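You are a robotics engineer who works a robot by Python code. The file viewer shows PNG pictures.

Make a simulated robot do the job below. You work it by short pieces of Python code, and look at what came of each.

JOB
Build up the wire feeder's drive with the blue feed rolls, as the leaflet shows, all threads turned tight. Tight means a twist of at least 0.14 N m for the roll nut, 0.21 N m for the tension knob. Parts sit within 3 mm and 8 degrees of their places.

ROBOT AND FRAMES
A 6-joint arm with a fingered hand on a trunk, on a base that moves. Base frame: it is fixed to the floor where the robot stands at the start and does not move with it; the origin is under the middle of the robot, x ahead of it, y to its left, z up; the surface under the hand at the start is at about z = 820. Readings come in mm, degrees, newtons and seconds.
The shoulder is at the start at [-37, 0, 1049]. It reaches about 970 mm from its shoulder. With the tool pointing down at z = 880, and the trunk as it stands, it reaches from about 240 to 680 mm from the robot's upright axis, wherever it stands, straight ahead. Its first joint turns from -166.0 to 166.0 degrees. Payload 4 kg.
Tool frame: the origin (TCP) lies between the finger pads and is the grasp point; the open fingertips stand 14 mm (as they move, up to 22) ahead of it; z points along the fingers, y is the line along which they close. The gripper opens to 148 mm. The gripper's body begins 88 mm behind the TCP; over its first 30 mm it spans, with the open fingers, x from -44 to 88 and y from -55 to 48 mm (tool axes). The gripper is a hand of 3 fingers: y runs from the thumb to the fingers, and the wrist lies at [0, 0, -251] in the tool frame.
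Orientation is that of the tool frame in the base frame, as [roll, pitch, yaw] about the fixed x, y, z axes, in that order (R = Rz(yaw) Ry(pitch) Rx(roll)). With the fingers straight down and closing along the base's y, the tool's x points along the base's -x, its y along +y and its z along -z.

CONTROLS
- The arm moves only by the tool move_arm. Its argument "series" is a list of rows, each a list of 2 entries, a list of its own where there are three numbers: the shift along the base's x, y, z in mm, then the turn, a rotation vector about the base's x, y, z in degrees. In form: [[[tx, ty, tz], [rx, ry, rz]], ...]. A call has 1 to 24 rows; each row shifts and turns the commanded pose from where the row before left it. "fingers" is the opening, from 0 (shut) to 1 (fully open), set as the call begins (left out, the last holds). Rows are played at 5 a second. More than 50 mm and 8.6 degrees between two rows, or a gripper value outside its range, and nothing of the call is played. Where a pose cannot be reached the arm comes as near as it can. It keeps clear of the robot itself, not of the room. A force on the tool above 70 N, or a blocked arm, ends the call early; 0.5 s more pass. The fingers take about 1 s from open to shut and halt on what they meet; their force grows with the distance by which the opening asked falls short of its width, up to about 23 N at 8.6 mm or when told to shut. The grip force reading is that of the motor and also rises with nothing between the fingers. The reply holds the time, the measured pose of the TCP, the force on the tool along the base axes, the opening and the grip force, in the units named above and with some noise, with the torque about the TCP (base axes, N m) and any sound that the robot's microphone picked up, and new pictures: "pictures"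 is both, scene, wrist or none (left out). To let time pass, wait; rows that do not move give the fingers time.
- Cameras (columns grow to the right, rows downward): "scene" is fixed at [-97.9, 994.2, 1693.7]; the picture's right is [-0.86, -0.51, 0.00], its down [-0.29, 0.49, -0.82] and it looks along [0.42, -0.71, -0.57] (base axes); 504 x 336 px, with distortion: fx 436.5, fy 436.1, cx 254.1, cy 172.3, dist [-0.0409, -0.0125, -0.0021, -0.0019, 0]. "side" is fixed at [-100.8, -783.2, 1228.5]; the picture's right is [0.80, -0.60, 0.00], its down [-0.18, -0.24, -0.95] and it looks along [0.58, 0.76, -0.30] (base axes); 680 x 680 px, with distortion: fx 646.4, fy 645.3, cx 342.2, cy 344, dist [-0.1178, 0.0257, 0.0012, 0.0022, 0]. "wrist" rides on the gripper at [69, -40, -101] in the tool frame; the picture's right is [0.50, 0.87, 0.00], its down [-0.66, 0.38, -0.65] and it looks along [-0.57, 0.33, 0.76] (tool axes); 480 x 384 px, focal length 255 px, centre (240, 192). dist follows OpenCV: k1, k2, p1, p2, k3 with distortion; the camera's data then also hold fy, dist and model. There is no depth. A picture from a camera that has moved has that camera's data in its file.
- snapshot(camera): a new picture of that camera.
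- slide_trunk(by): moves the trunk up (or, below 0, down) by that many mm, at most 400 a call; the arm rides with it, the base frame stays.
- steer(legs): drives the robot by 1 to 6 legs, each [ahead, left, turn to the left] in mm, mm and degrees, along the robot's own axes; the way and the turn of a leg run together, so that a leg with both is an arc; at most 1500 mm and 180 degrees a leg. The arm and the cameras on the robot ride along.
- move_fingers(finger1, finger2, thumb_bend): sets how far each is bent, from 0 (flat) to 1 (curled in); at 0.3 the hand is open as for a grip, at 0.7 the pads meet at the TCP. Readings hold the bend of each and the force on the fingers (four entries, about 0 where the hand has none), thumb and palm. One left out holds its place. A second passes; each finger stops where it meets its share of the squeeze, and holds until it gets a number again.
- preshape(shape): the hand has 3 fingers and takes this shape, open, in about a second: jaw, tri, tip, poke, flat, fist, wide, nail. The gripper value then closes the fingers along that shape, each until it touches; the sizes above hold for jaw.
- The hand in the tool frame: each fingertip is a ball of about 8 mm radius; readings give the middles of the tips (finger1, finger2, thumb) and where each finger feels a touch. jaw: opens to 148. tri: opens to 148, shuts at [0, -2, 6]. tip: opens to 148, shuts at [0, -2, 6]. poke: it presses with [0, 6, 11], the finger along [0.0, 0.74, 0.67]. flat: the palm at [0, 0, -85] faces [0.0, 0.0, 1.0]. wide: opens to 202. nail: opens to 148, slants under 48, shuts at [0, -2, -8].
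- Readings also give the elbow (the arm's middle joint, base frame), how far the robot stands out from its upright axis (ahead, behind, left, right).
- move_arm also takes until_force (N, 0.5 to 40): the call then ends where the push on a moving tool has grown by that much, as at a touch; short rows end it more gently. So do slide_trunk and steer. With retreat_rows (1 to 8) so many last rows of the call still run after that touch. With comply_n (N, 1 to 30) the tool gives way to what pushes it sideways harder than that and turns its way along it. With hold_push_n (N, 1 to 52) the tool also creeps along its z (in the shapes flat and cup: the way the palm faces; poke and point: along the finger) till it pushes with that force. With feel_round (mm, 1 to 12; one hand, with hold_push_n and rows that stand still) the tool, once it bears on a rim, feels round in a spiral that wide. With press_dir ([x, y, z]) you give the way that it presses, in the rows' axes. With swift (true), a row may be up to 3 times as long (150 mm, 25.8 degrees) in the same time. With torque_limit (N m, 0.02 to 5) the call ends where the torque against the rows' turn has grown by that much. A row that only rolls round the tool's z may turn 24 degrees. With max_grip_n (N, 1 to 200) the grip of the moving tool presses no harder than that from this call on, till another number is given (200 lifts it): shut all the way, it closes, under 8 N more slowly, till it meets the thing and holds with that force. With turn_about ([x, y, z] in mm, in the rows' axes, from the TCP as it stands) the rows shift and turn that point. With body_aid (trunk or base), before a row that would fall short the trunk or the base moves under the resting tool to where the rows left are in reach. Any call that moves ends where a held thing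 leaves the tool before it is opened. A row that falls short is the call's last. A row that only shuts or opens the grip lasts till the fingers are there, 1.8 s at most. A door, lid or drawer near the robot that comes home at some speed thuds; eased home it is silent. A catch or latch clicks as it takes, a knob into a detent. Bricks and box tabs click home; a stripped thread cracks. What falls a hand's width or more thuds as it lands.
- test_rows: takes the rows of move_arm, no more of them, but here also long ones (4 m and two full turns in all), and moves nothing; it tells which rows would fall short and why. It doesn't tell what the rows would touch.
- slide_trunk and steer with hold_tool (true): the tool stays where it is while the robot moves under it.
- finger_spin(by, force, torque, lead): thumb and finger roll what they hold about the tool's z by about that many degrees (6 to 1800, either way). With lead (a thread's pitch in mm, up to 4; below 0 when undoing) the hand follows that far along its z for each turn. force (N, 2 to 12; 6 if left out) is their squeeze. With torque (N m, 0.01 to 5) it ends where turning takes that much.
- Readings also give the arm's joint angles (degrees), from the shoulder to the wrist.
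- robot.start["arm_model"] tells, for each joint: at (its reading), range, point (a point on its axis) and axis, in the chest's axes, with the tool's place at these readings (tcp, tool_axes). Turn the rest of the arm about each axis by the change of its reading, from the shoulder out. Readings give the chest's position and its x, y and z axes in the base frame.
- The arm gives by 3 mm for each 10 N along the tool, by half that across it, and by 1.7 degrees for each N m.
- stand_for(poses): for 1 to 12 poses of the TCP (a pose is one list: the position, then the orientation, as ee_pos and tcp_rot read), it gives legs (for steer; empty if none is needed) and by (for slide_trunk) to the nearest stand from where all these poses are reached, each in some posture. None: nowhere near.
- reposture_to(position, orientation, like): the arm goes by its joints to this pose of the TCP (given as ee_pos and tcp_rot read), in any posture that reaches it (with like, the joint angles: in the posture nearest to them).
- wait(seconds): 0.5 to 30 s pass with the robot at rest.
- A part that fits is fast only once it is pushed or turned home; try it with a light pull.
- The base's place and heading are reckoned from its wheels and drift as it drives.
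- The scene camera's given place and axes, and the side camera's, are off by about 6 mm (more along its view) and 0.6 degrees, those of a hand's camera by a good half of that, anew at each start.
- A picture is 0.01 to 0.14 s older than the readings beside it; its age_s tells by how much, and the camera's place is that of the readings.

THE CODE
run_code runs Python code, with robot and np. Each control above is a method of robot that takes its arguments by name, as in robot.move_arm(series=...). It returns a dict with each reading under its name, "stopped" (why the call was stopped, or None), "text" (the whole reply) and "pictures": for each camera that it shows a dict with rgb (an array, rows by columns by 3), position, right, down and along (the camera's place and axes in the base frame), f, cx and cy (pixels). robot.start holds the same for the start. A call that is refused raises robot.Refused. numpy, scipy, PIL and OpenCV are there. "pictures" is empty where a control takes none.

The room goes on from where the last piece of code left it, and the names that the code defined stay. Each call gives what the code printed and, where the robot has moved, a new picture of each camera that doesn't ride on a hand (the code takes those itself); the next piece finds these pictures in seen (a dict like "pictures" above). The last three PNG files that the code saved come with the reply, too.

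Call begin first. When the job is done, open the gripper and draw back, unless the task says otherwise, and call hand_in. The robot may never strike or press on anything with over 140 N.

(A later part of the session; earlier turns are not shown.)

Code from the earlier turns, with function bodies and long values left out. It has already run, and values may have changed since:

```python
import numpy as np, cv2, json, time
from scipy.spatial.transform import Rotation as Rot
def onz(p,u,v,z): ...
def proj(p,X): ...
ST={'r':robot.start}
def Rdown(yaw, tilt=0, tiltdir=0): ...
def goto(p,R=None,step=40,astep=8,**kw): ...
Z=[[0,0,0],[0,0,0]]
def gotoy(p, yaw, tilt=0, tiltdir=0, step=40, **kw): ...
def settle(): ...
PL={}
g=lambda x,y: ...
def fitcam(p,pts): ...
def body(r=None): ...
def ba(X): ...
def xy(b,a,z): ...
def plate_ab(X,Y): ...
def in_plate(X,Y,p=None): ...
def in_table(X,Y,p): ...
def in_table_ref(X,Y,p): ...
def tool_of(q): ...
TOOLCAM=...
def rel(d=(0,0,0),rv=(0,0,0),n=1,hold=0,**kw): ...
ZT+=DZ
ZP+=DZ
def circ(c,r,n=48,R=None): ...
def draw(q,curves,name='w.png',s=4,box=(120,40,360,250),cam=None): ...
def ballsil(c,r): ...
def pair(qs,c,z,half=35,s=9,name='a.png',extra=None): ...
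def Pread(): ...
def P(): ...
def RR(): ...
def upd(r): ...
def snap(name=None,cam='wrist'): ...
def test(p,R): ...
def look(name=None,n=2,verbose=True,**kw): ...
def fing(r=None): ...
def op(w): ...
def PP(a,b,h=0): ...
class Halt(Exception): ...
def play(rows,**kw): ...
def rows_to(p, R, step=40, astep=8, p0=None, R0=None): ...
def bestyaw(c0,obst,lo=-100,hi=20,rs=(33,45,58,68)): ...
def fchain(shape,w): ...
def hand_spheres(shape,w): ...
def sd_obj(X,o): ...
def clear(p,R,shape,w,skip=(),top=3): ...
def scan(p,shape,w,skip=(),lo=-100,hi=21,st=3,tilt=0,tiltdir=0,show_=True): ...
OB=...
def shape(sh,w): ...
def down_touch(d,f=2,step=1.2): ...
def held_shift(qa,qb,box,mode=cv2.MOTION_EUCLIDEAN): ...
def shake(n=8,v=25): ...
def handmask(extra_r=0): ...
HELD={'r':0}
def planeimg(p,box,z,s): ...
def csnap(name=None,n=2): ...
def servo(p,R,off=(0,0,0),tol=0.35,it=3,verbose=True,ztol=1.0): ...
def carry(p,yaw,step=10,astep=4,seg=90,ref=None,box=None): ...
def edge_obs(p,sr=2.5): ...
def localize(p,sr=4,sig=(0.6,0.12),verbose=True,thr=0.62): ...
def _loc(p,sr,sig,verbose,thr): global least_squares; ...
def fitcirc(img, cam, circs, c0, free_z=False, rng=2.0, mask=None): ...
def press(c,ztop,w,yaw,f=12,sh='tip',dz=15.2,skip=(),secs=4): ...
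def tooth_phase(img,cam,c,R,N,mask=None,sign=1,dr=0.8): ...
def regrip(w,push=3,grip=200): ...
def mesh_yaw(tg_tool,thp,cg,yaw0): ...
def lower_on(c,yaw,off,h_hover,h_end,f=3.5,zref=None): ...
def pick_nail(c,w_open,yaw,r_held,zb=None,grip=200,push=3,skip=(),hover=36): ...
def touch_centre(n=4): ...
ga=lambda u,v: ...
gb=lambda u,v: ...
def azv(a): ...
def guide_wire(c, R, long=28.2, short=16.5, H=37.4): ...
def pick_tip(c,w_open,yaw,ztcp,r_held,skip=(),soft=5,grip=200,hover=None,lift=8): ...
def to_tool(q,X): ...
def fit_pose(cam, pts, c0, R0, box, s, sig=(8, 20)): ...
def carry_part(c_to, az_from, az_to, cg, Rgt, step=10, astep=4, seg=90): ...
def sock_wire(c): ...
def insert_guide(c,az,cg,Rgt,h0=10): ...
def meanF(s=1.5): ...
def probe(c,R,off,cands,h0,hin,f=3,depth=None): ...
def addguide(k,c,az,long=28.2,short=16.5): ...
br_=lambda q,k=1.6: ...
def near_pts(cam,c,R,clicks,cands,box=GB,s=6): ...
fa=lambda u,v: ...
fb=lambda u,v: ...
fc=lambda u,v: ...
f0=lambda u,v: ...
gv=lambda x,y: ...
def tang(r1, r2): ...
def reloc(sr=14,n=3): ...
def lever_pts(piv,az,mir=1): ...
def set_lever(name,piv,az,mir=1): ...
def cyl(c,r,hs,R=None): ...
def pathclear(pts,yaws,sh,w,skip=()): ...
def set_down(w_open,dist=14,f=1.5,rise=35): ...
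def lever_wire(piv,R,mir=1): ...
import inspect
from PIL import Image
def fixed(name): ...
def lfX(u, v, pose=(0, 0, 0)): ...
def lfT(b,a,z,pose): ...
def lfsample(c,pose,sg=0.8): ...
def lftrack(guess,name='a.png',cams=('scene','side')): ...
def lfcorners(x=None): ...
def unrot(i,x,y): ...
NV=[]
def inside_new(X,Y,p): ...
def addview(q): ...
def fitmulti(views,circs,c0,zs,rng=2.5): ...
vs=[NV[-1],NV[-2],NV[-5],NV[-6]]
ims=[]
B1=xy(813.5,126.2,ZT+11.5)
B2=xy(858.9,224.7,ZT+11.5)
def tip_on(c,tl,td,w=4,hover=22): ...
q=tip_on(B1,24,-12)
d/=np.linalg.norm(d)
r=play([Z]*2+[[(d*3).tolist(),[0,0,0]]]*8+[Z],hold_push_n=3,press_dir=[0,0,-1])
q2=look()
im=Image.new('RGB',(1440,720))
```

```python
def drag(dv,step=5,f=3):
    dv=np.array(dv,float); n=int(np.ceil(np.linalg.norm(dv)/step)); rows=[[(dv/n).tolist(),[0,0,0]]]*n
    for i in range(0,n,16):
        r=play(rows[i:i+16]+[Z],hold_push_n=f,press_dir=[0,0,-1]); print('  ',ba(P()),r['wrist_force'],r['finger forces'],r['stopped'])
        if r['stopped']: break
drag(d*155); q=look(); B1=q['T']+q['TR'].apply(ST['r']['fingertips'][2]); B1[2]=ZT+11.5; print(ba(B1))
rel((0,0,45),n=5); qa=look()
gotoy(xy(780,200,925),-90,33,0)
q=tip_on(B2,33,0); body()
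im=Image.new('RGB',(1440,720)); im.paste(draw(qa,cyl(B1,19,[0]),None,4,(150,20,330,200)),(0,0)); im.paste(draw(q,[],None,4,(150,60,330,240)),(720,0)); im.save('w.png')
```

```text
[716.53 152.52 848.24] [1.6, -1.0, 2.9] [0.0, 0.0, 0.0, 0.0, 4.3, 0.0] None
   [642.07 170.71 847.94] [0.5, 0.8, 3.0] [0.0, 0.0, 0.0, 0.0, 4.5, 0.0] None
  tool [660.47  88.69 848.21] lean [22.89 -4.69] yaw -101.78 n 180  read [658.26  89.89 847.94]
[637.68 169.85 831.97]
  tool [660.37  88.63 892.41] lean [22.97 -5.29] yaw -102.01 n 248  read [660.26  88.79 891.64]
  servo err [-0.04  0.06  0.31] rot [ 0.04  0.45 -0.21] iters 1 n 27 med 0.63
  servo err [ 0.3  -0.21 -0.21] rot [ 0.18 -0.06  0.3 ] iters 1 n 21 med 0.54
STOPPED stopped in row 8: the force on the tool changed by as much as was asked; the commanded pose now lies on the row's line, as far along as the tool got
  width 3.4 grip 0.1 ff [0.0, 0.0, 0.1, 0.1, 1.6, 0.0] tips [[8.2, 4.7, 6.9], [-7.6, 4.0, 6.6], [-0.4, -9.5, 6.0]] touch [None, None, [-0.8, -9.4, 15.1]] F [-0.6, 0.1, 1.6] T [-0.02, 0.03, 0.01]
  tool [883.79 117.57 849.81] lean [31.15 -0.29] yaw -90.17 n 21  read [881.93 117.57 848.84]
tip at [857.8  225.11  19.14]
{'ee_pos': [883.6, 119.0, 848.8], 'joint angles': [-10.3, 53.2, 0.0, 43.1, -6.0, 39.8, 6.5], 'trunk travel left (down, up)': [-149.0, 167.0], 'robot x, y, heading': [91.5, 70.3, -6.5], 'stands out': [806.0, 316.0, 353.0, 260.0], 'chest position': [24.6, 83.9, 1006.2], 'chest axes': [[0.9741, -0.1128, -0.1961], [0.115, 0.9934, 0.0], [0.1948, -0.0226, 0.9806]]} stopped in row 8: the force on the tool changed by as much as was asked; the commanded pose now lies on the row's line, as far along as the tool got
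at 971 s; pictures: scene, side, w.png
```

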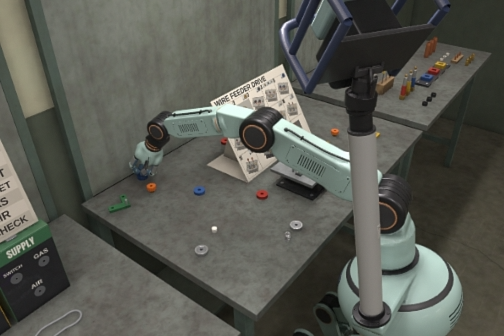

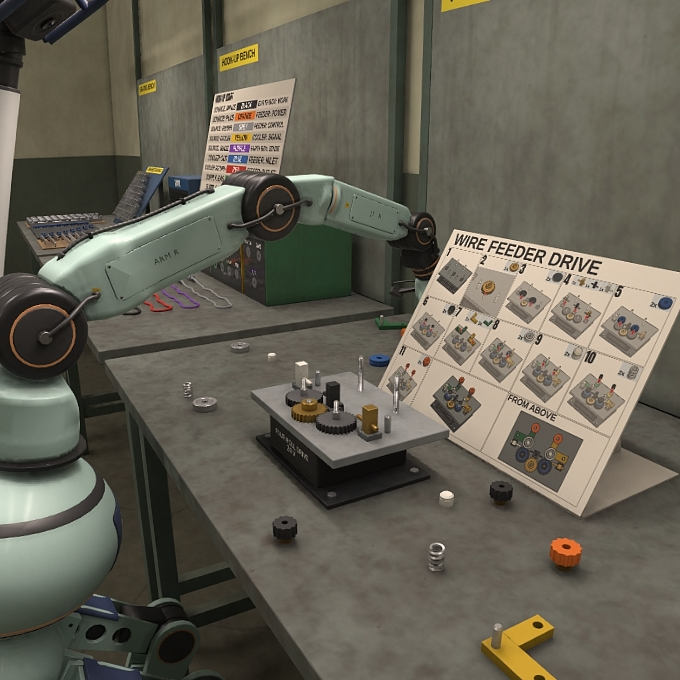

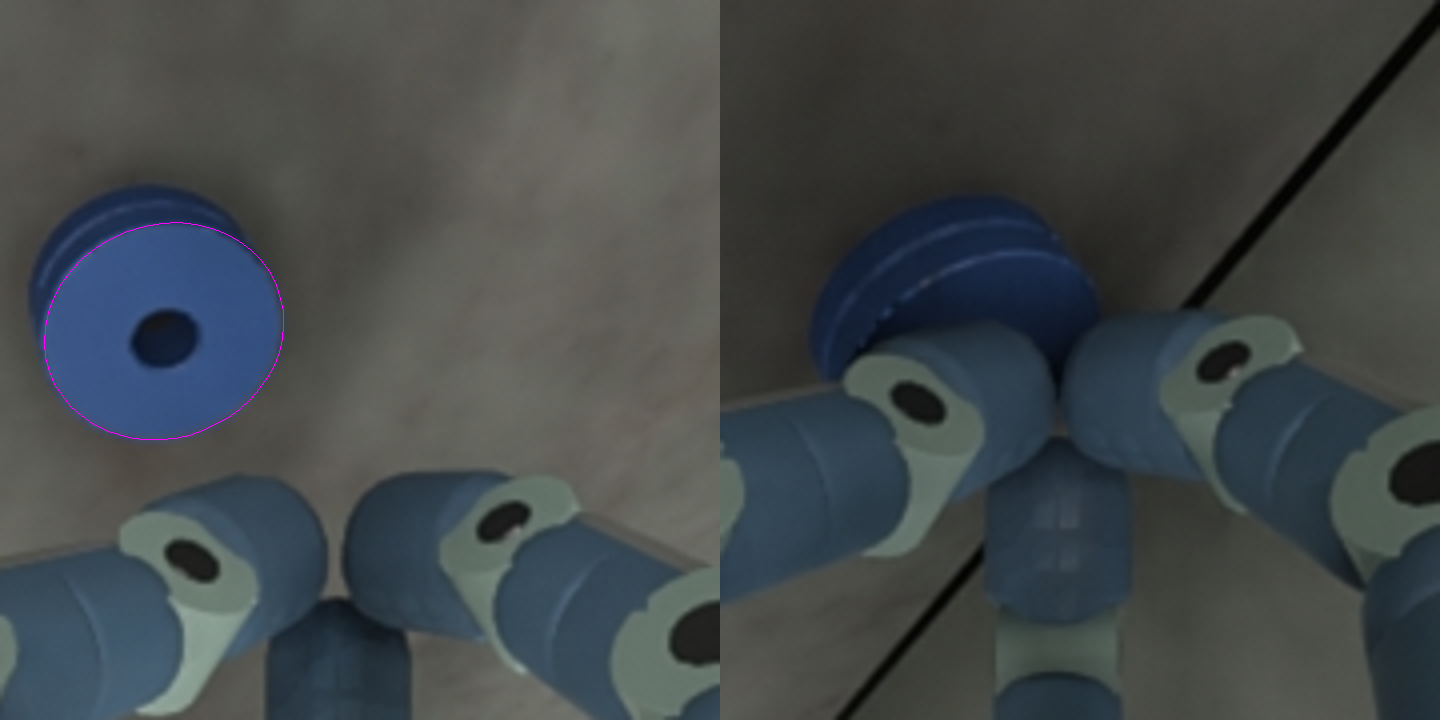

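```python
play([Z]*2,hold_push_n=3,press_dir=[0,0,-1])
drag(xy(-58,-35,0),step=4); qq=look()
drag(xy(-85,10,0)); drag(xy(-85,65,0))
q=look(); B2=q['T']+q['TR'].apply(ST['r']['fingertips'][2]); B2[2]=ZT+11.5; print(ba(B2))
rel((0,0,45),n=5); qa=look()
im=Image.new('RGB',(1440,720)); im.paste(draw(qa,cyl(B2,19,[0]),None,4,(130,20,310,200)),(0,0)); im.paste(draw(qq,[],None,4,(150,60,330,240)),(720,0)); im.save('w.png')
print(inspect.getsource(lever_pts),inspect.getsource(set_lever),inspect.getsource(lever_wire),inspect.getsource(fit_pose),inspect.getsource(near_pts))
```

```text
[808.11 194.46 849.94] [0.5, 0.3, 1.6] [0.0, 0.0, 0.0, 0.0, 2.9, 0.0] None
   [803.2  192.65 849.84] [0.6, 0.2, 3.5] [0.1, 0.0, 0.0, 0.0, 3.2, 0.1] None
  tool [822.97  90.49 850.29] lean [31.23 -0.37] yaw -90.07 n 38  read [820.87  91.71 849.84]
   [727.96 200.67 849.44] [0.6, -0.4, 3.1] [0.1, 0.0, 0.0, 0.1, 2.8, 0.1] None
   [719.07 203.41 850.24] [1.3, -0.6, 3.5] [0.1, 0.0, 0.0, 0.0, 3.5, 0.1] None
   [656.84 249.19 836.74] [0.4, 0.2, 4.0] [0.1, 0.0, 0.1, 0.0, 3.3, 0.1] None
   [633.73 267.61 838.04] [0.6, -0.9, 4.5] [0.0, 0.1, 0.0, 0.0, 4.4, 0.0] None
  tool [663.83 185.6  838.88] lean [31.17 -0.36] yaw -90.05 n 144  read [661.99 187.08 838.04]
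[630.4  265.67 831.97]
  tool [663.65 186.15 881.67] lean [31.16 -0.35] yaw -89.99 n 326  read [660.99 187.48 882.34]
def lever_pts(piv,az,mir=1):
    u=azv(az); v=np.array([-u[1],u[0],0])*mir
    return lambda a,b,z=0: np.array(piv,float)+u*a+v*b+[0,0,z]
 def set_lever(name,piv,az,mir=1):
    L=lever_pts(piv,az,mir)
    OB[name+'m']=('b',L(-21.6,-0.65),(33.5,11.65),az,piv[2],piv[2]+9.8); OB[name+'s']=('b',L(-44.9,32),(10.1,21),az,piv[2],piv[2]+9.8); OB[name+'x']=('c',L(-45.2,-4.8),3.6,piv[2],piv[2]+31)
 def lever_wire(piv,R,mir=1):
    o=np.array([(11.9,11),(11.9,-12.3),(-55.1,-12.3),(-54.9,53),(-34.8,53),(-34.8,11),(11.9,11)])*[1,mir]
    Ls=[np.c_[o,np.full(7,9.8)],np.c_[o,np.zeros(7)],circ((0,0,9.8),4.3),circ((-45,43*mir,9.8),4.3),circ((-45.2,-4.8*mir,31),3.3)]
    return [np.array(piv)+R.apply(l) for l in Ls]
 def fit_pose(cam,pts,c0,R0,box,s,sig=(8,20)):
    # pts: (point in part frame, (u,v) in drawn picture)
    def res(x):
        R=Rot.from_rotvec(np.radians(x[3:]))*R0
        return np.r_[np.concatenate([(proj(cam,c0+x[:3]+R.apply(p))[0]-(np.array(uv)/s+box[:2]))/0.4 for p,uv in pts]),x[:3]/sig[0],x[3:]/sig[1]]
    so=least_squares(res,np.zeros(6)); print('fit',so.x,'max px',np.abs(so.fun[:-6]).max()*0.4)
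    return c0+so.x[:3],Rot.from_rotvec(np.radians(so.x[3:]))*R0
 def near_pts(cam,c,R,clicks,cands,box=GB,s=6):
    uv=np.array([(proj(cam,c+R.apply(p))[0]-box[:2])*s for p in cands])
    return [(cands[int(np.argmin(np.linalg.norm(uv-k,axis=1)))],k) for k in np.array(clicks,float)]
at 988 s; pictures: scene, side, w.png
```

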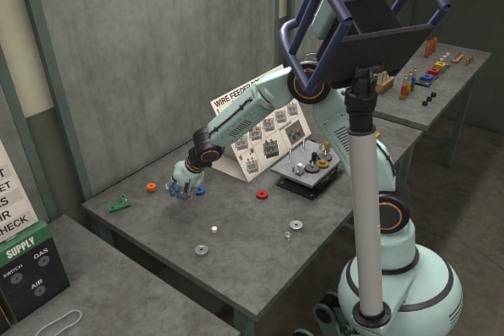

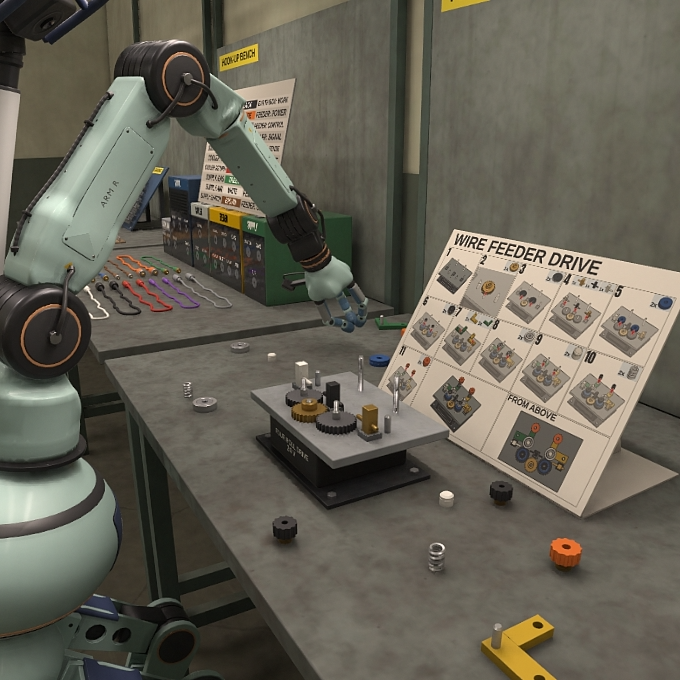

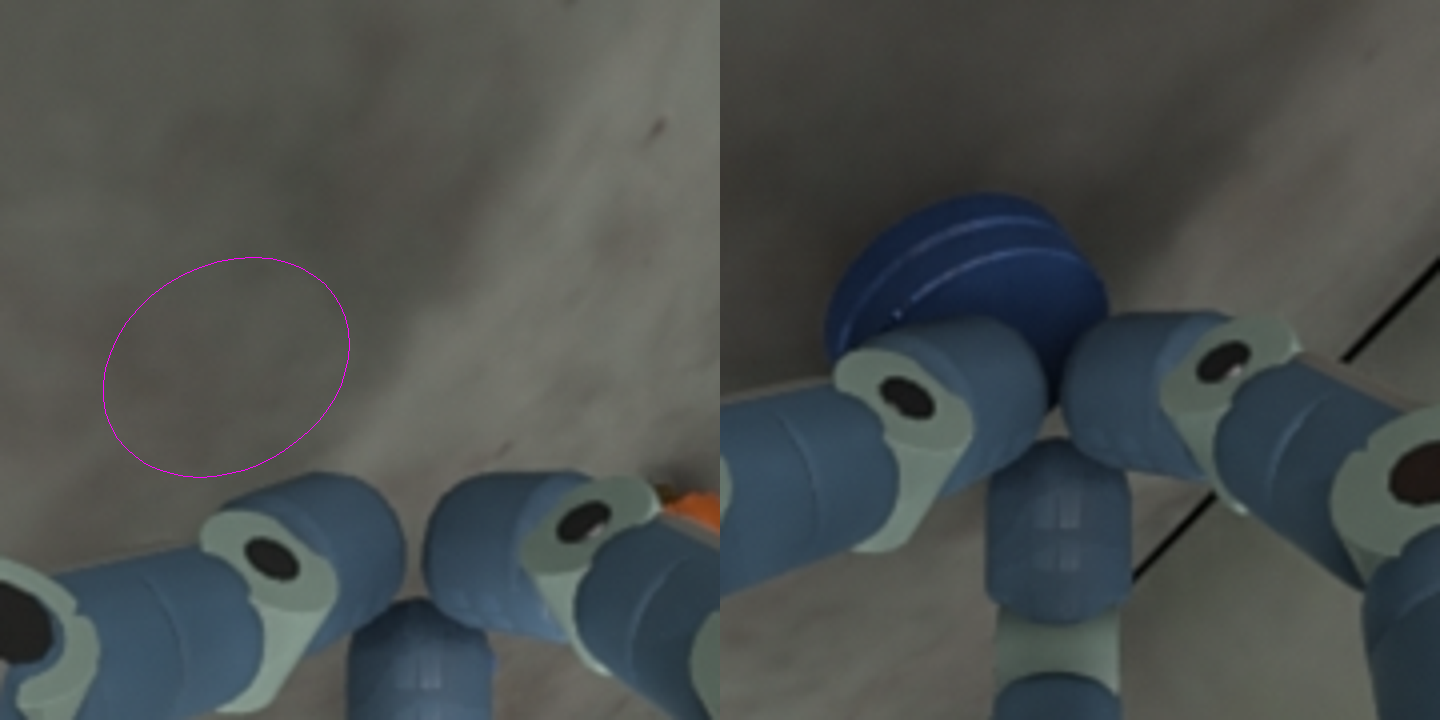

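```python
gotoy(xy(660,240,935),-37.1,5,-7.1); shape('tip',148); settle(); qa=look(n=3)
gotoy(xy(700,330,925),-37.1,14,0); settle(); qb=look(n=3)
im=Image.new('RGB',(1440,576)); im.paste(Image.fromarray(qa['rgb']).rotate(180).resize((720,576),Image.BICUBIC),(0,0)); im.paste(Image.fromarray(qb['rgb']).rotate(180).resize((720,576),Image.BICUBIC),(720,0)); im.save('w.png')
```

```text
tool [683.65 156.25 935.82] lean [ 4.98 -0.8 ] yaw -36.66 n 254  read [682.62 157.23 935.34]
  tool [735.57 240.13 924.15] lean [13.92 -0.01] yaw -36.31 n 341  read [734.22 241.51 923.84]
at 994 s; pictures: scene, side, w.png
```

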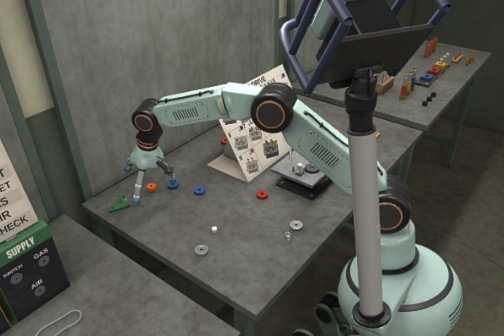

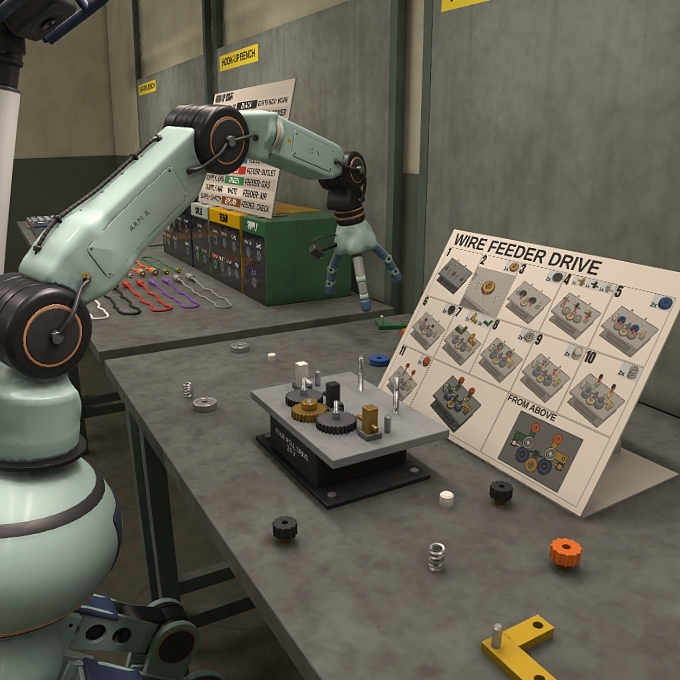

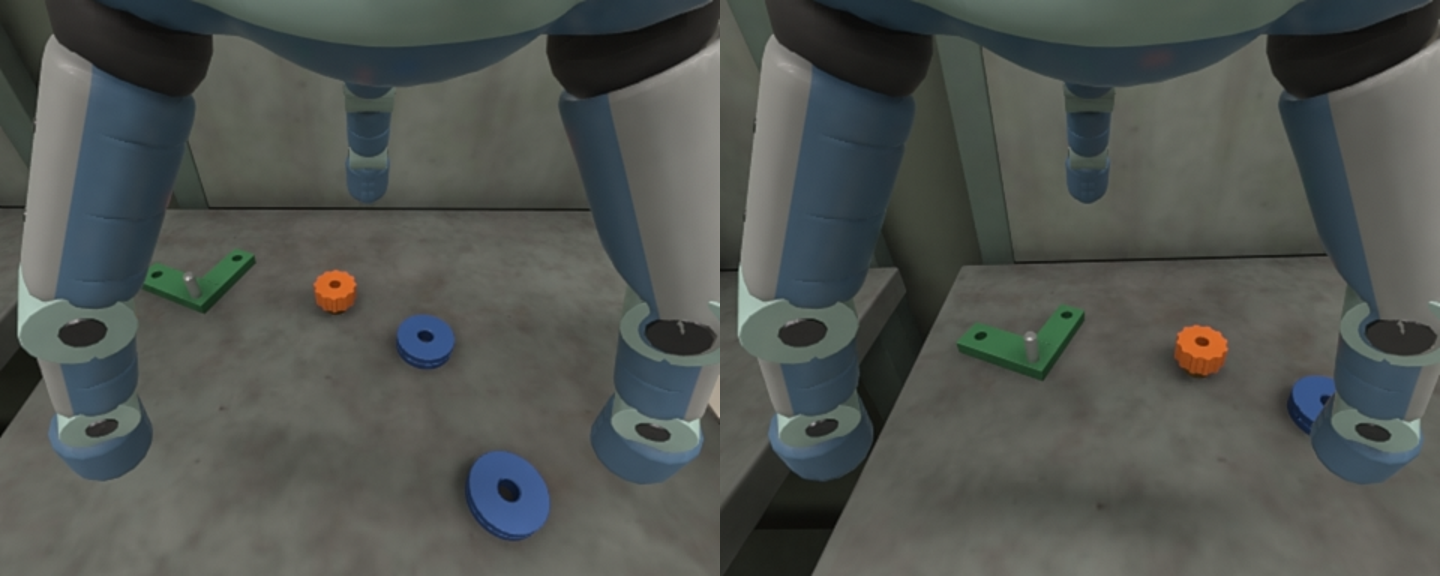

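```python
def ur(x,y,off=0): return (480-(x-off)/1.5,384-y/1.5)
RC=[(0,18.7,0,0,360),(0,5.0,1,0,360)]
B1,s1=fitcirc(qa['rgb'],qa,RC,onz(qa,*ur(509,490),ZT+11.5)); B2,s2=fitcirc(qa['rgb'],qa,RC,onz(qa,*ur(425.5,337),ZT+11.5)); print(ba(B1),s1,ba(B2),s2)
KC=[(0,14.5,0,0,360),(0,3.9,1,0,360)]
K2,s=fitcirc(qb['rgb'],qb,KC,onz(qb,*ur(1202,342,720),ZT+24)); K2a,sa=fitcirc(qa['rgb'],qa,KC,onz(qa,*ur(335,284.5),ZT+24)); print(ba(K2),s,ba(K2a),sa)
pv=onz(qb,*ur(980,336,720),ZT+9.8); ph=onz(qb,*ur(1066.5,315.5,720),ZT+9.8); ax=onz(qb,*ur(1031,337,720),ZT+31)
print(ba(pv),ba(ph),ba(ax),np.linalg.norm(pv-ph))
azG=np.degrees(np.arctan2(*(ph-pv)[[1,0]]))-np.degrees(np.arctan2(-43,-45)); azG=(azG+180)%360-180; GL=np.r_[pv[:2],ZT]; print('az',azG)
draw(qb,lever_wire(GL,Rot.from_euler('z',azG,degrees=True),-1),'w.png',8,(220,120,340,200))
set_lever('gl',GL,azG,-1)
OB['blue1']=('c',B1,19,ZT,ZT+11.5); OB['blue2']=('c',B2,19,ZT,ZT+11.5); OB['knob2']=('c',K2,15.5,ZT,ZT+24)
for k in ('shL','shR'):
    for h in (11.5,16):
        print(k,h); scan(np.r_[PL[k][:2],ZP+h],'nail',46,skip=('sh','gear','plate'),lo=-100,hi=21)
```

```text
[637.21 169.96 831.97] 1.4976852 [732.45 199.66 831.97] 1.1749357
[769.15 261.67 844.47] 1.253578 [769.2  261.59 844.47] 1.1153426
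[793.87 405.15 830.27] [814.14 346.24 830.27] [768.59 364.8  851.47] 62.297492729994545
az 58.17234929913741
shL 11.5
best yaw -58 [(0.9, 'tubeC'), (1.1, 'pinion')] | all [(-100, -15.5), (-91, -17.3), (-82, -11.5), (-73, -6.3), (-64, -2.1), (-55, 0.8), (-46, -1.0), (-37, -4.5), (-28, -5.8), (-19, -5.4), (-10, -3.3), (-1, -6.3), (8, -11.6), (17, -16.9)]
shL 16
best yaw -52 [(4.6, 'pinionhub'), (4.7, 'tubeC')] | all [(-100, -14.5), (-91, -14.5), (-82, -11.5), (-73, -3.6), (-64, -0.7), (-55, 3.3), (-46, 1.9), (-37, -0.7), (-28, -1.8), (-19, -1.5), (-10, -1.6), (-1, -3.8), (8, -11.6), (17, -14.5)]
shR 11.5
best yaw -19 [(0.8, 'pinion'), (2.2, 'tubeC')] | all [(-100, -15.4), (-91, -16.6), (-82, -11.6), (-73, -6.1), (-64, -3.1), (-55, -5.4), (-46, -5.9), (-37, -4.5), (-28, -1.0), (-19, 0.8), (-10, -2.3), (-1, -6.2), (8, -11.8), (17, -17.0)]
shR 16
best yaw -22 [(4.5, 'tubeC'), (4.6, 'pinionhub')] | all [(-100, -13.3), (-91, -14.5), (-82, -11.6), (-73, -3.7), (-64, -1.3), (-55, -1.5), (-46, -1.9), (-37, -0.7), (-28, 1.9), (-19, 3.1), (-10, -0.8), (-1, -4.0), (8, -11.8), (17, -14.3)]
at 994 s; pictures: w.png
```

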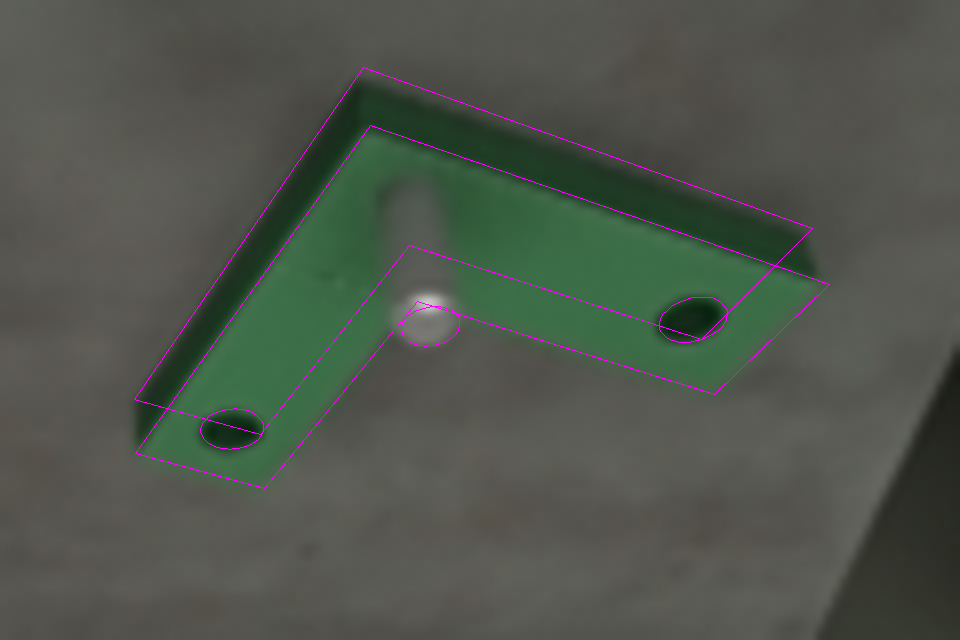

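```python
shape('tip',56); gotoy(np.r_[B1[:2],ZT+75],-54); shape('nail',52); gotoy(np.r_[B1[:2],ZT+45],-54,step=15); settle(); q=look()
B1,s=fitcirc(q['rgb'],q,RC,B1); print(ba(B1),s)
zc=pick_nail(B1,52,-54,20,skip=('blue1',)); print(zc)
q=look(); print(touch_centre())
def heldfit(q,circs,z,c0=(0,0),rng=2.5):
    # centre (tool frame) of circles on a held part; z = tool z of the reference face
    cam=dict(TOOLCAM); c,s=fitcirc(q['rgb'],cam,circs,np.array([c0[0],c0[1],z]),rng=rng,mask=handmask(0)); return c,s
zt=-(11.5-zc); c,s=heldfit(q,[(0,5.0,1,0,360)],zt); c2,s2=heldfit(q,[(0,18.7,0,0,360)],zt); print(c,s,c2,s2)
draw(q,[circ(c,5),circ(c,18.8),circ(c+[0,0,11.5],18.8)],'w.png',5,(160,90,320,240),cam=TOOLCAM)
```

```text
tool [654.48  89.87 865.27] lean [-0.18 -0.03] yaw -54.01 n 290  read [653.37  91.6  864.84]
[637.1  170.04 831.97] 1.4912231
clear [(34.4, 'blue2'), (106.2, 'knob2'), (122.4, 'red1')]
  servo err [-0.08 -0.31 -0.43] rot [ 0.03 -0.19  0.02] iters 1 n 262 med 0.31
  servo err [-0.16 -0.57 -0.25] rot [-0.21  0.2  -0.01] iters 1 n 175 med 0.41
STOPPED stopped in row 9: the force on the tool changed by as much as was asked; the commanded pose now lies on the row's line, as far along as the tool got
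touch at 2.5775641764768125
STOPPED stopped in row 4: the force on the tool changed by as much as was asked; the commanded pose now lies on the row's line, as far along as the tool got
  width 33.1 grip 23.9 ff [19.3, 18.6, 0.0, 0.0, 20.6, 0.1] tips [[19.5, 11.2, -9.5], [-20.1, 12.2, -10.0], [0.1, -23.8, -9.1]] touch [[15.7, 8.5, -6.6], [-15.9, 9.9, -6.4], [-0.8, -19.2, -6.2]] F [0.01, 0.07, 2.46] T [-0.04, 0.05, -0.01]
  tool [653.17  90.5  818.59] lean [0.17 0.17] yaw -54.0 n 104  read [650.57  90.81 818.44]
  width 32.6 grip 23.3 ff [18.1, 17.7, 0.0, 0.0, 17.2, 0.1] tips [[19.5, 11.2, -9.5], [-20.3, 11.8, -8.8], [0.1, -23.8, -9.1]] touch [[16.4, 7.7, -6.9], [-15.2, 10.2, -6.8], [-1.3, -18.9, -6.8]] F [0.03, -0.46, -0.98] T [0.0, 0.02, -0.03]
-1.8759366424944801
  tool [653.04  90.49 824.9 ] lean [0.2  0.24] yaw -54.03 n 129  read [651.57  92.01 824.64]
(array([-0.2 , -0.68]), 18.30551780226938, array([-7.12, -7.33, -7.  ]))
[ -0.1   -0.7  -13.38] 0.8046055 [ -0.1   -0.6  -13.38] 0.29021412
at 1020 s; pictures: scene, side, w.png
```

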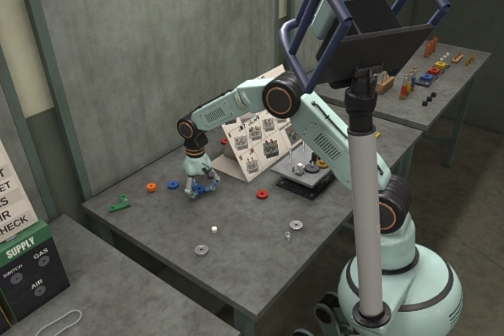

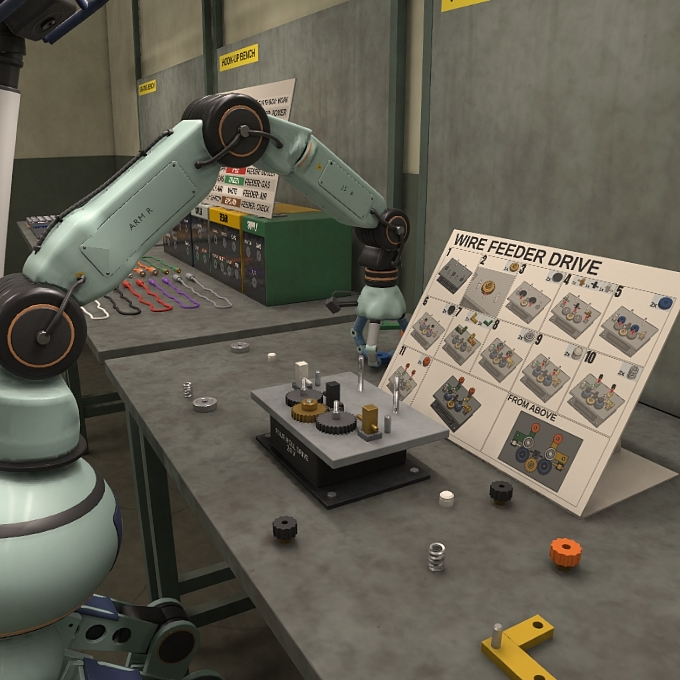

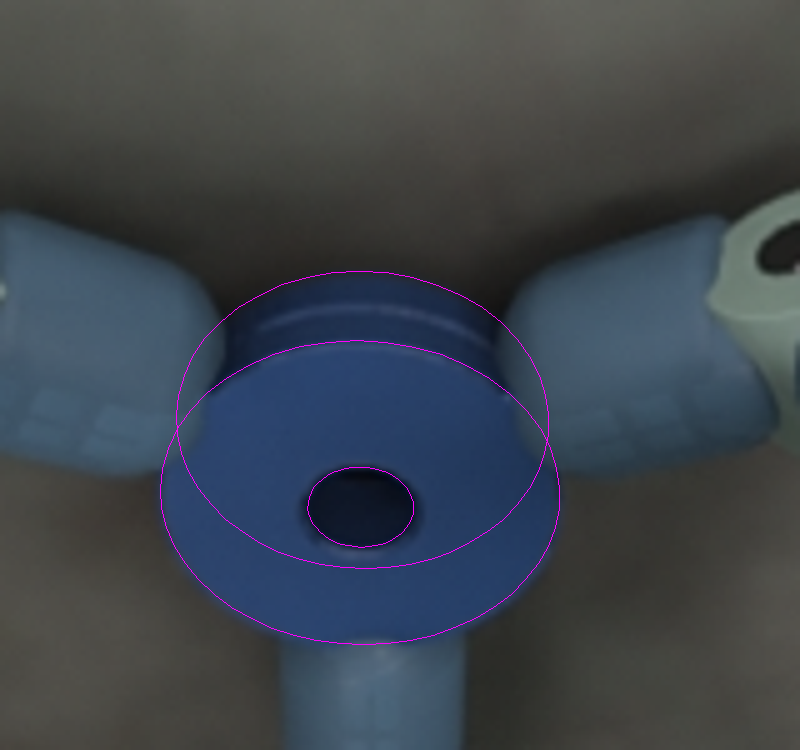

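```python
ref=csnap(n=1); box=(205,140,260,215)
rel((0,0,6),n=2)
pts=[P(),xy(400,150,P()[2]),xy(380,110,ZP+48),np.r_[PL['shL'][:2],ZP+46]]
print(pathclear(pts,[-54]*4,'nail',36,('blue1',)))
for p in pts[1:]: carry(p,-54,ref=ref,box=box)
q=look(); c,s=heldfit(q,[(0,5.2,1,0,360)],zt); c2,s2=heldfit(q,[(0,18.7,0,0,360)],zt); print(c,s,c2,s2,touch_centre())
draw(q,[circ(c,5.2),circ(c,18.8),circ(c+[0,0,11.5],18.8)],'w.png',4,(130,40,350,240),cam=TOOLCAM)
```

```text
(9.2, 'guideL')
   at [574.  93. 831.] w 32.8 ff 17.5 17.5 19.4  held shift px [-0.5  -0.28] rot -0.4 cc 0.955
   at [494.  97. 831.] w 32.8 ff 17.3 17.6 20.4  held shift px [-0.28 -0.16] rot -0.1 cc 0.936
   at [416.  99. 830.] w 32.8 ff 17.3 17.6 20.3  held shift px [-0.15 -0.1 ] rot -0.2 cc 0.926
   at [403.  80. 885.] w 32.5 ff 17.0 17.6 20.3  held shift px [0.04 1.7 ] rot 1.1 cc 0.514
   at [390.  63. 939.] w 32.3 ff 16.8 17.4 20.8  held shift px [-1.26  1.84] rot -1.9 cc 0.498
   at [374.   2. 938.] w 32.6 ff 16.6 17.3 20.2  held shift px [-1.24  1.88] rot -1.7 cc 0.515
   at [358. -60. 937.] w 32.1 ff 16.6 17.0 20.8  held shift px [-1.05  1.98] rot -3.4 cc 0.493
   at [ 343. -121.  937.] w 32.2 ff 16.9 18.1 20.1  held shift px [-0.53  2.11] rot -2.0 cc 0.503
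  tool [ 344.07 -121.76  937.38] lean [-0.04 -0.14] yaw -53.92 n 103  read [ 343.57 -120.47  938.24]
[ -0.9   -0.6  -13.38] 0.6116453 [ -0.1   -0.9  -13.38] 0.3990437 (array([-0.4 , -0.66]), 18.615589373605033, array([-7.03, -6.88, -5.9 ]))
at 1041 s; pictures: scene, side, w.png
```

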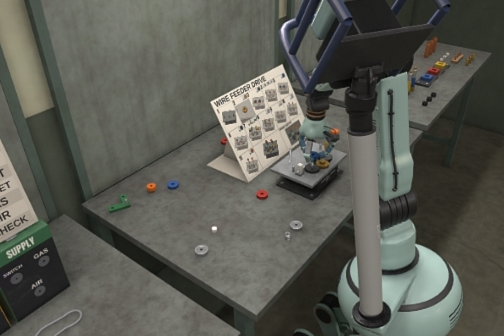

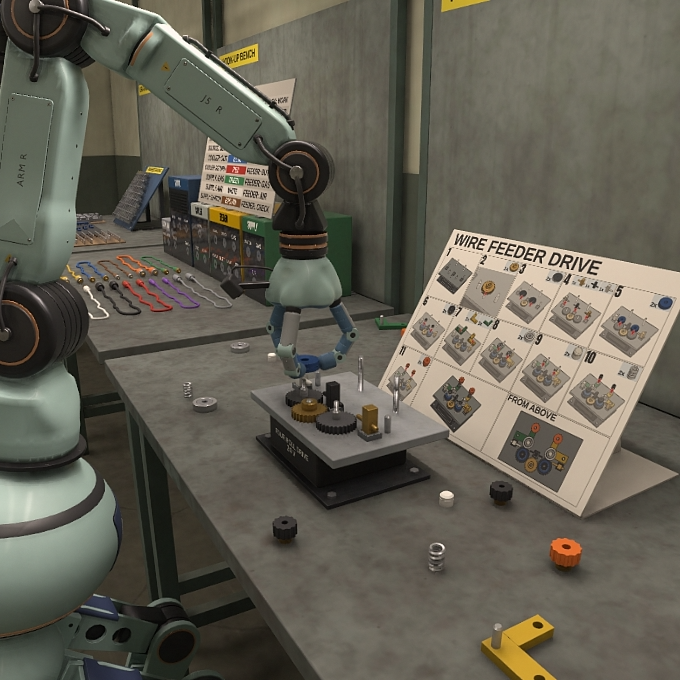

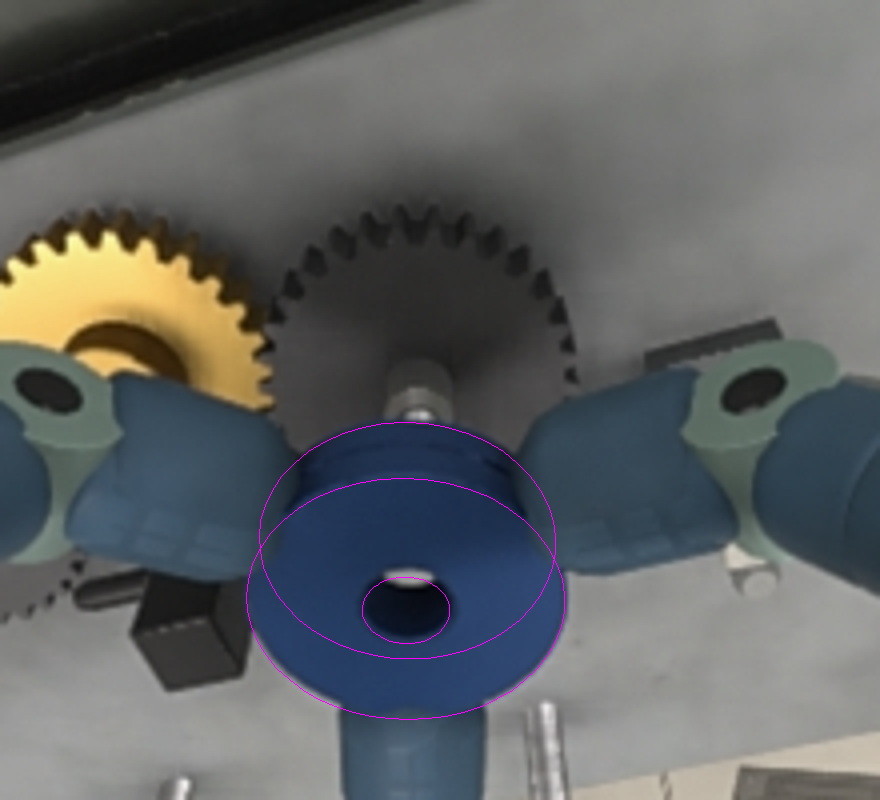

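```python
off=np.array([-0.3,-0.7,-1.9])
q,h=lower_on(PL['shL'],-54,off,36,24.5,f=3)
if h<26:
    q,h=lower_on(PL['shL'],-54,off,24,13,f=3)
draw(q,[],'w.png',4,(130,40,350,240))
```

```text
servo err [-0.24 -0.22  0.47] rot [-0.07  0.45 -0.05] iters 0 n 102 med 0.29
  width 32.2 grip 22.8 ff [16.8, 19.2, 0.1, 0.1, 19.7, 0.1] tips [[19.9, 11.1, -9.4], [-20.4, 11.1, -8.8], [0.1, -23.8, -9.1]] touch [[15.6, 7.3, -7.9], [-15.9, 9.2, -6.8], [0.0, -19.3, -6.5]] F [0.21, -0.07, -0.92] T [0.02, 0.01, 0.0]
  tool [ 343.51 -119.25  912.18] lean [0.4  0.02] yaw -53.92 n 108  read [ 342.28 -118.47  910.94]
bottom height 23.41 xy err [0.49 0.9 ]
  servo err [0.05 0.77 0.32] rot [ 0.19 -0.05 -0.05] iters 3 n 104 med 0.32
  width 32.2 grip 23.0 ff [18.1, 19.4, 0.0, 0.0, 19.3, 0.0] tips [[19.9, 11.1, -9.4], [-20.4, 11.1, -8.8], [0.3, -23.5, -10.3]] touch [[15.6, 8.7, -9.5], [-15.6, 9.4, -7.9], [0.2, -18.9, -7.4]] F [-0.2, -0.18, -1.12] T [0.02, -0.01, 0.01]
  tool [ 342.45 -120.94  901.68] lean [ 0.02 -0.19] yaw -53.94 n 80  read [ 340.87 -119.97  901.54]
bottom height 12.91 xy err [-0.55 -0.78]
at 1049 s; pictures: scene, side, w.png
```

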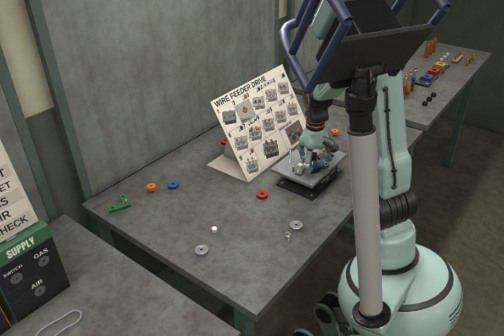

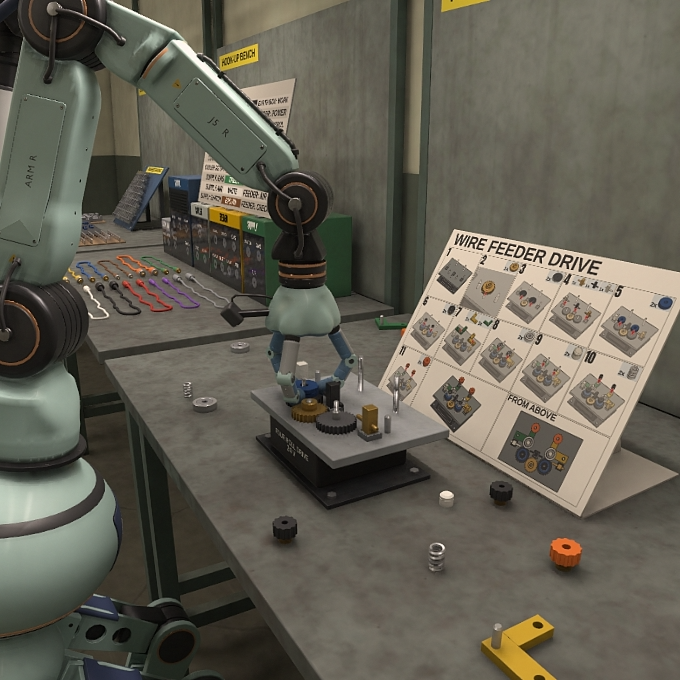

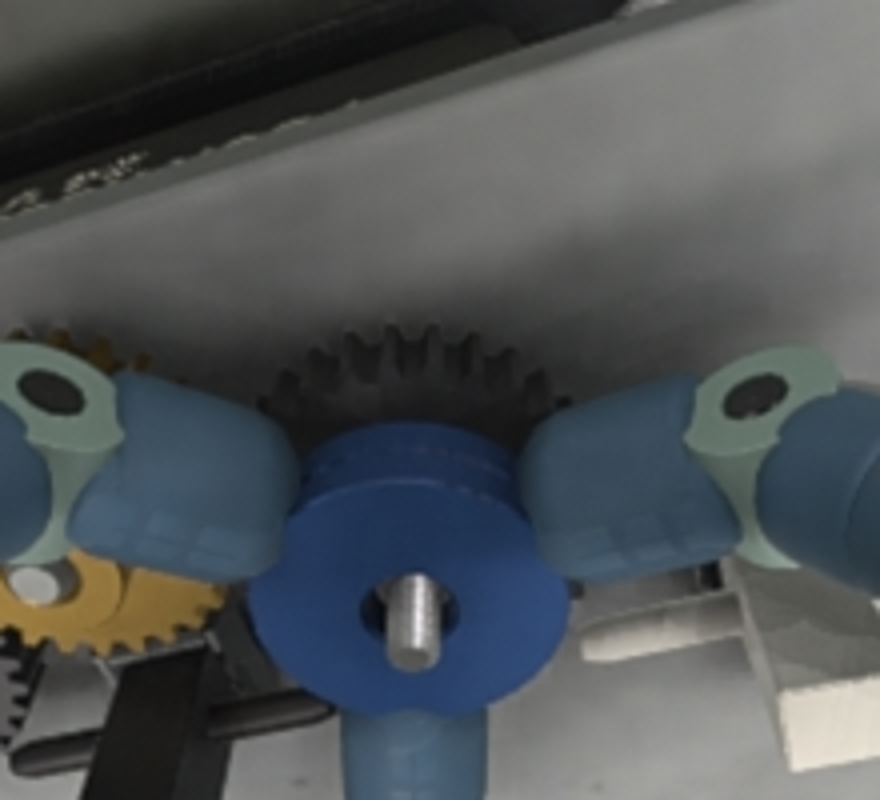

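```python
down_touch(1.5,2); play([Z]*6,fingers=op(42)); fing(); HELD['r']=0
r=rel((0,0,18),n=9,until_force=3); rel((0,0,25),n=3); play([Z]*3,fingers=op(70)); q=look(n=3)
for z in (20,21,22):
    c,s=fitcirc(q['rgb'],q,[(0,18.7,0,0,360)],np.r_[PL['shL'][:2],ZP+z],mask=q['mask']); print(z,c[:2]-PL['shL'][:2],s)
draw(q,cyl(np.r_[PL['shL'][:2],ZP],18.8,[9.6,21.1]),'w.png',5,(150,40,330,200))
OB['rollL']=('c',PL['shL'],19,ZP+9.6,ZP+21.1); OB.pop('blue1')
```

```text
STOPPED stopped in row 2: the force on the tool changed by as much as was asked; the commanded pose now lies on the row's line, as far along as the tool got
  width 41.6 grip 0.1 ff [0.1, 0.0, 0.0, 0.0, 0.1, 0.0] tips [[25.3, 13.8, -7.8], [-25.1, 12.9, -7.8], [0.6, -29.3, -8.6]] touch None F [0.46, 0.63, 0.1] T [-0.01, 0.01, -0.01]
  tool [ 342.11 -121.09  942.4 ] lean [-0.13 -0.17] yaw -53.97 n 144  read [ 340.57 -119.97  941.94]
20 [ 0.4 -0.8] 0.52561164
21 [-0.1 -0.6] 0.55816394
22 [-0.6 -0.4] 0.5764459
at 1057 s; pictures: scene, side, w.png
```

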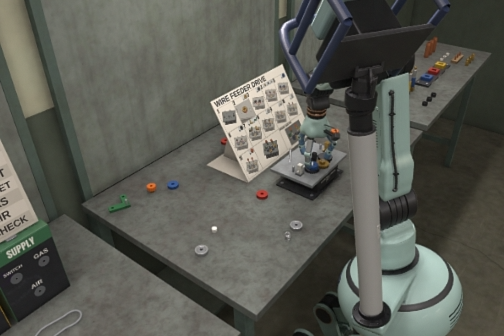

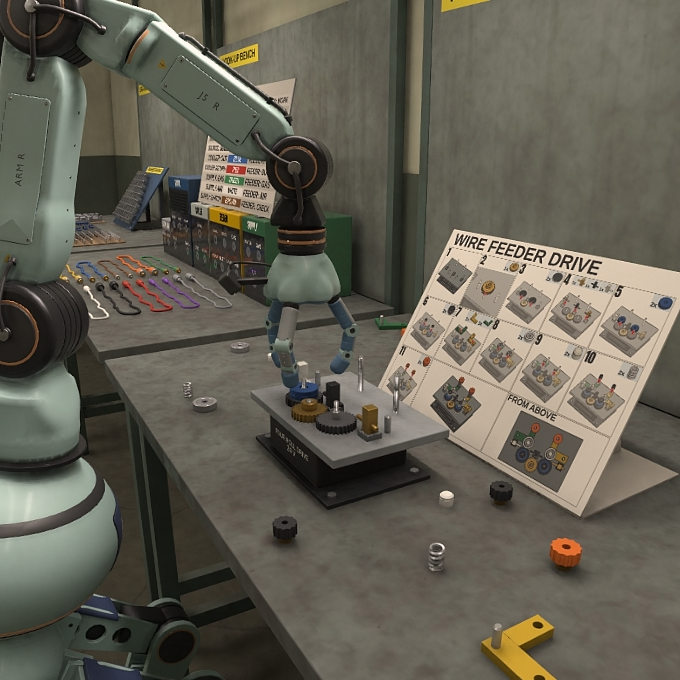

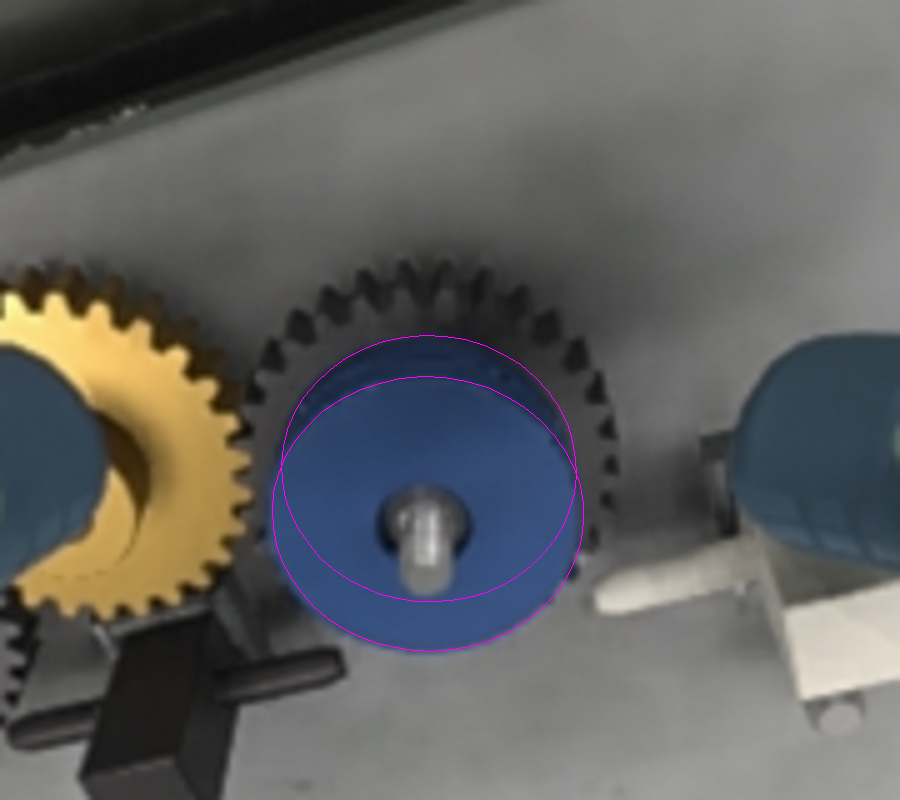

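```python
gotoy(np.r_[P()[:2],ZP+80],-54); gotoy(xy(450,150,ZP+70),-40); gotoy(xy(700,200,ZT+75),-20); 
print(test(np.r_[B2[:2],ZT+45],Rdown(-20))[:50])
shape('nail',52); gotoy(np.r_[B2[:2],ZT+45],-20,step=15); settle(); q=look()
B2,s=fitcirc(q['rgb'],q,RC,B2); print(ba(B2),s)
zc=pick_nail(B2,52,-20,20,skip=('blue2',)); print(zc)
q=look(); print(touch_centre())
zt=-(11.5-zc); c,s=heldfit(q,[(0,5.2,1,0,360)],zt); c2,s2=heldfit(q,[(0,18.7,0,0,360)],zt); print(c,s,c2,s2)
draw(q,[circ(c,5),circ(c,18.8),circ(c+[0,0,11.5],18.8)],'w.png',5,(160,90,320,240),cam=TOOLCAM)
```

```text
every row is in reach
fingertips at the last pose,
  tool [753.1  105.69 866.3 ] lean [-0.   0.1] yaw -19.95 n 216  read [752.2  106.27 865.64]
[732.48 199.46 831.97] 1.535795
clear [(21.7, 'knob2'), (112.2, 'gls'), (124.7, 'glm')]
  servo err [-0.39 -0.2  -0.55] rot [-0.08 -0.01 -0.04] iters 2 n 188 med 0.45
  servo err [-0.25 -0.27  1.22] rot [-0.07 -0.1  -0.07] iters 0 n 121 med 0.43
STOPPED stopped in row 8: the force on the tool changed by as much as was asked; the commanded pose now lies on the row's line, as far along as the tool got
touch at 3.4775641764767897
STOPPED stopped in row 4: the force on the tool changed by as much as was asked; the commanded pose now lies on the row's line, as far along as the tool got
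  width 34.1 grip 22.7 ff [16.8, 19.1, 0.0, 0.1, 19.4, 0.0] tips [[19.4, 11.7, -9.7], [-20.8, 11.5, -8.7], [-0.9, -25.0, -8.6]] touch [[14.2, 11.4, -6.0], [-18.0, 7.0, -7.1], [0.8, -20.4, -5.2]] F [0.29, -0.22, 2.49] T [-0.06, -0.01, 0.0]
  tool [751.19 107.2  818.6 ] lean [ 0.02 -0.18] yaw -19.91 n 88  read [749.51 108.38 817.64]
  width 33.5 grip 23.6 ff [17.2, 17.8, 0.0, 0.0, 17.7, 0.0] tips [[20.0, 11.7, -9.1], [-21.0, 10.9, -8.6], [0.4, -23.8, -8.2]] touch [[14.4, 10.9, -7.2], [-17.0, 6.7, -7.1], [1.1, -19.0, -9.0]] F [-0.41, 0.15, -1.17] T [0.0, -0.03, 0.02]
-1.8638312892420572
  tool [751.7  107.62 825.07] lean [ 0.08 -0.06] yaw -19.91 n 109  read [751.21 108.47 825.54]
(array([-0.1 , -0.78]), 18.532452857990112, array([-5.93, -6.9 , -8.9 ]))
[ -0.7   -0.9  -13.36] 0.7820239 [ -0.9   -0.6  -13.36] 0.33595186
at 1082 s; pictures: scene, side, w.png
```

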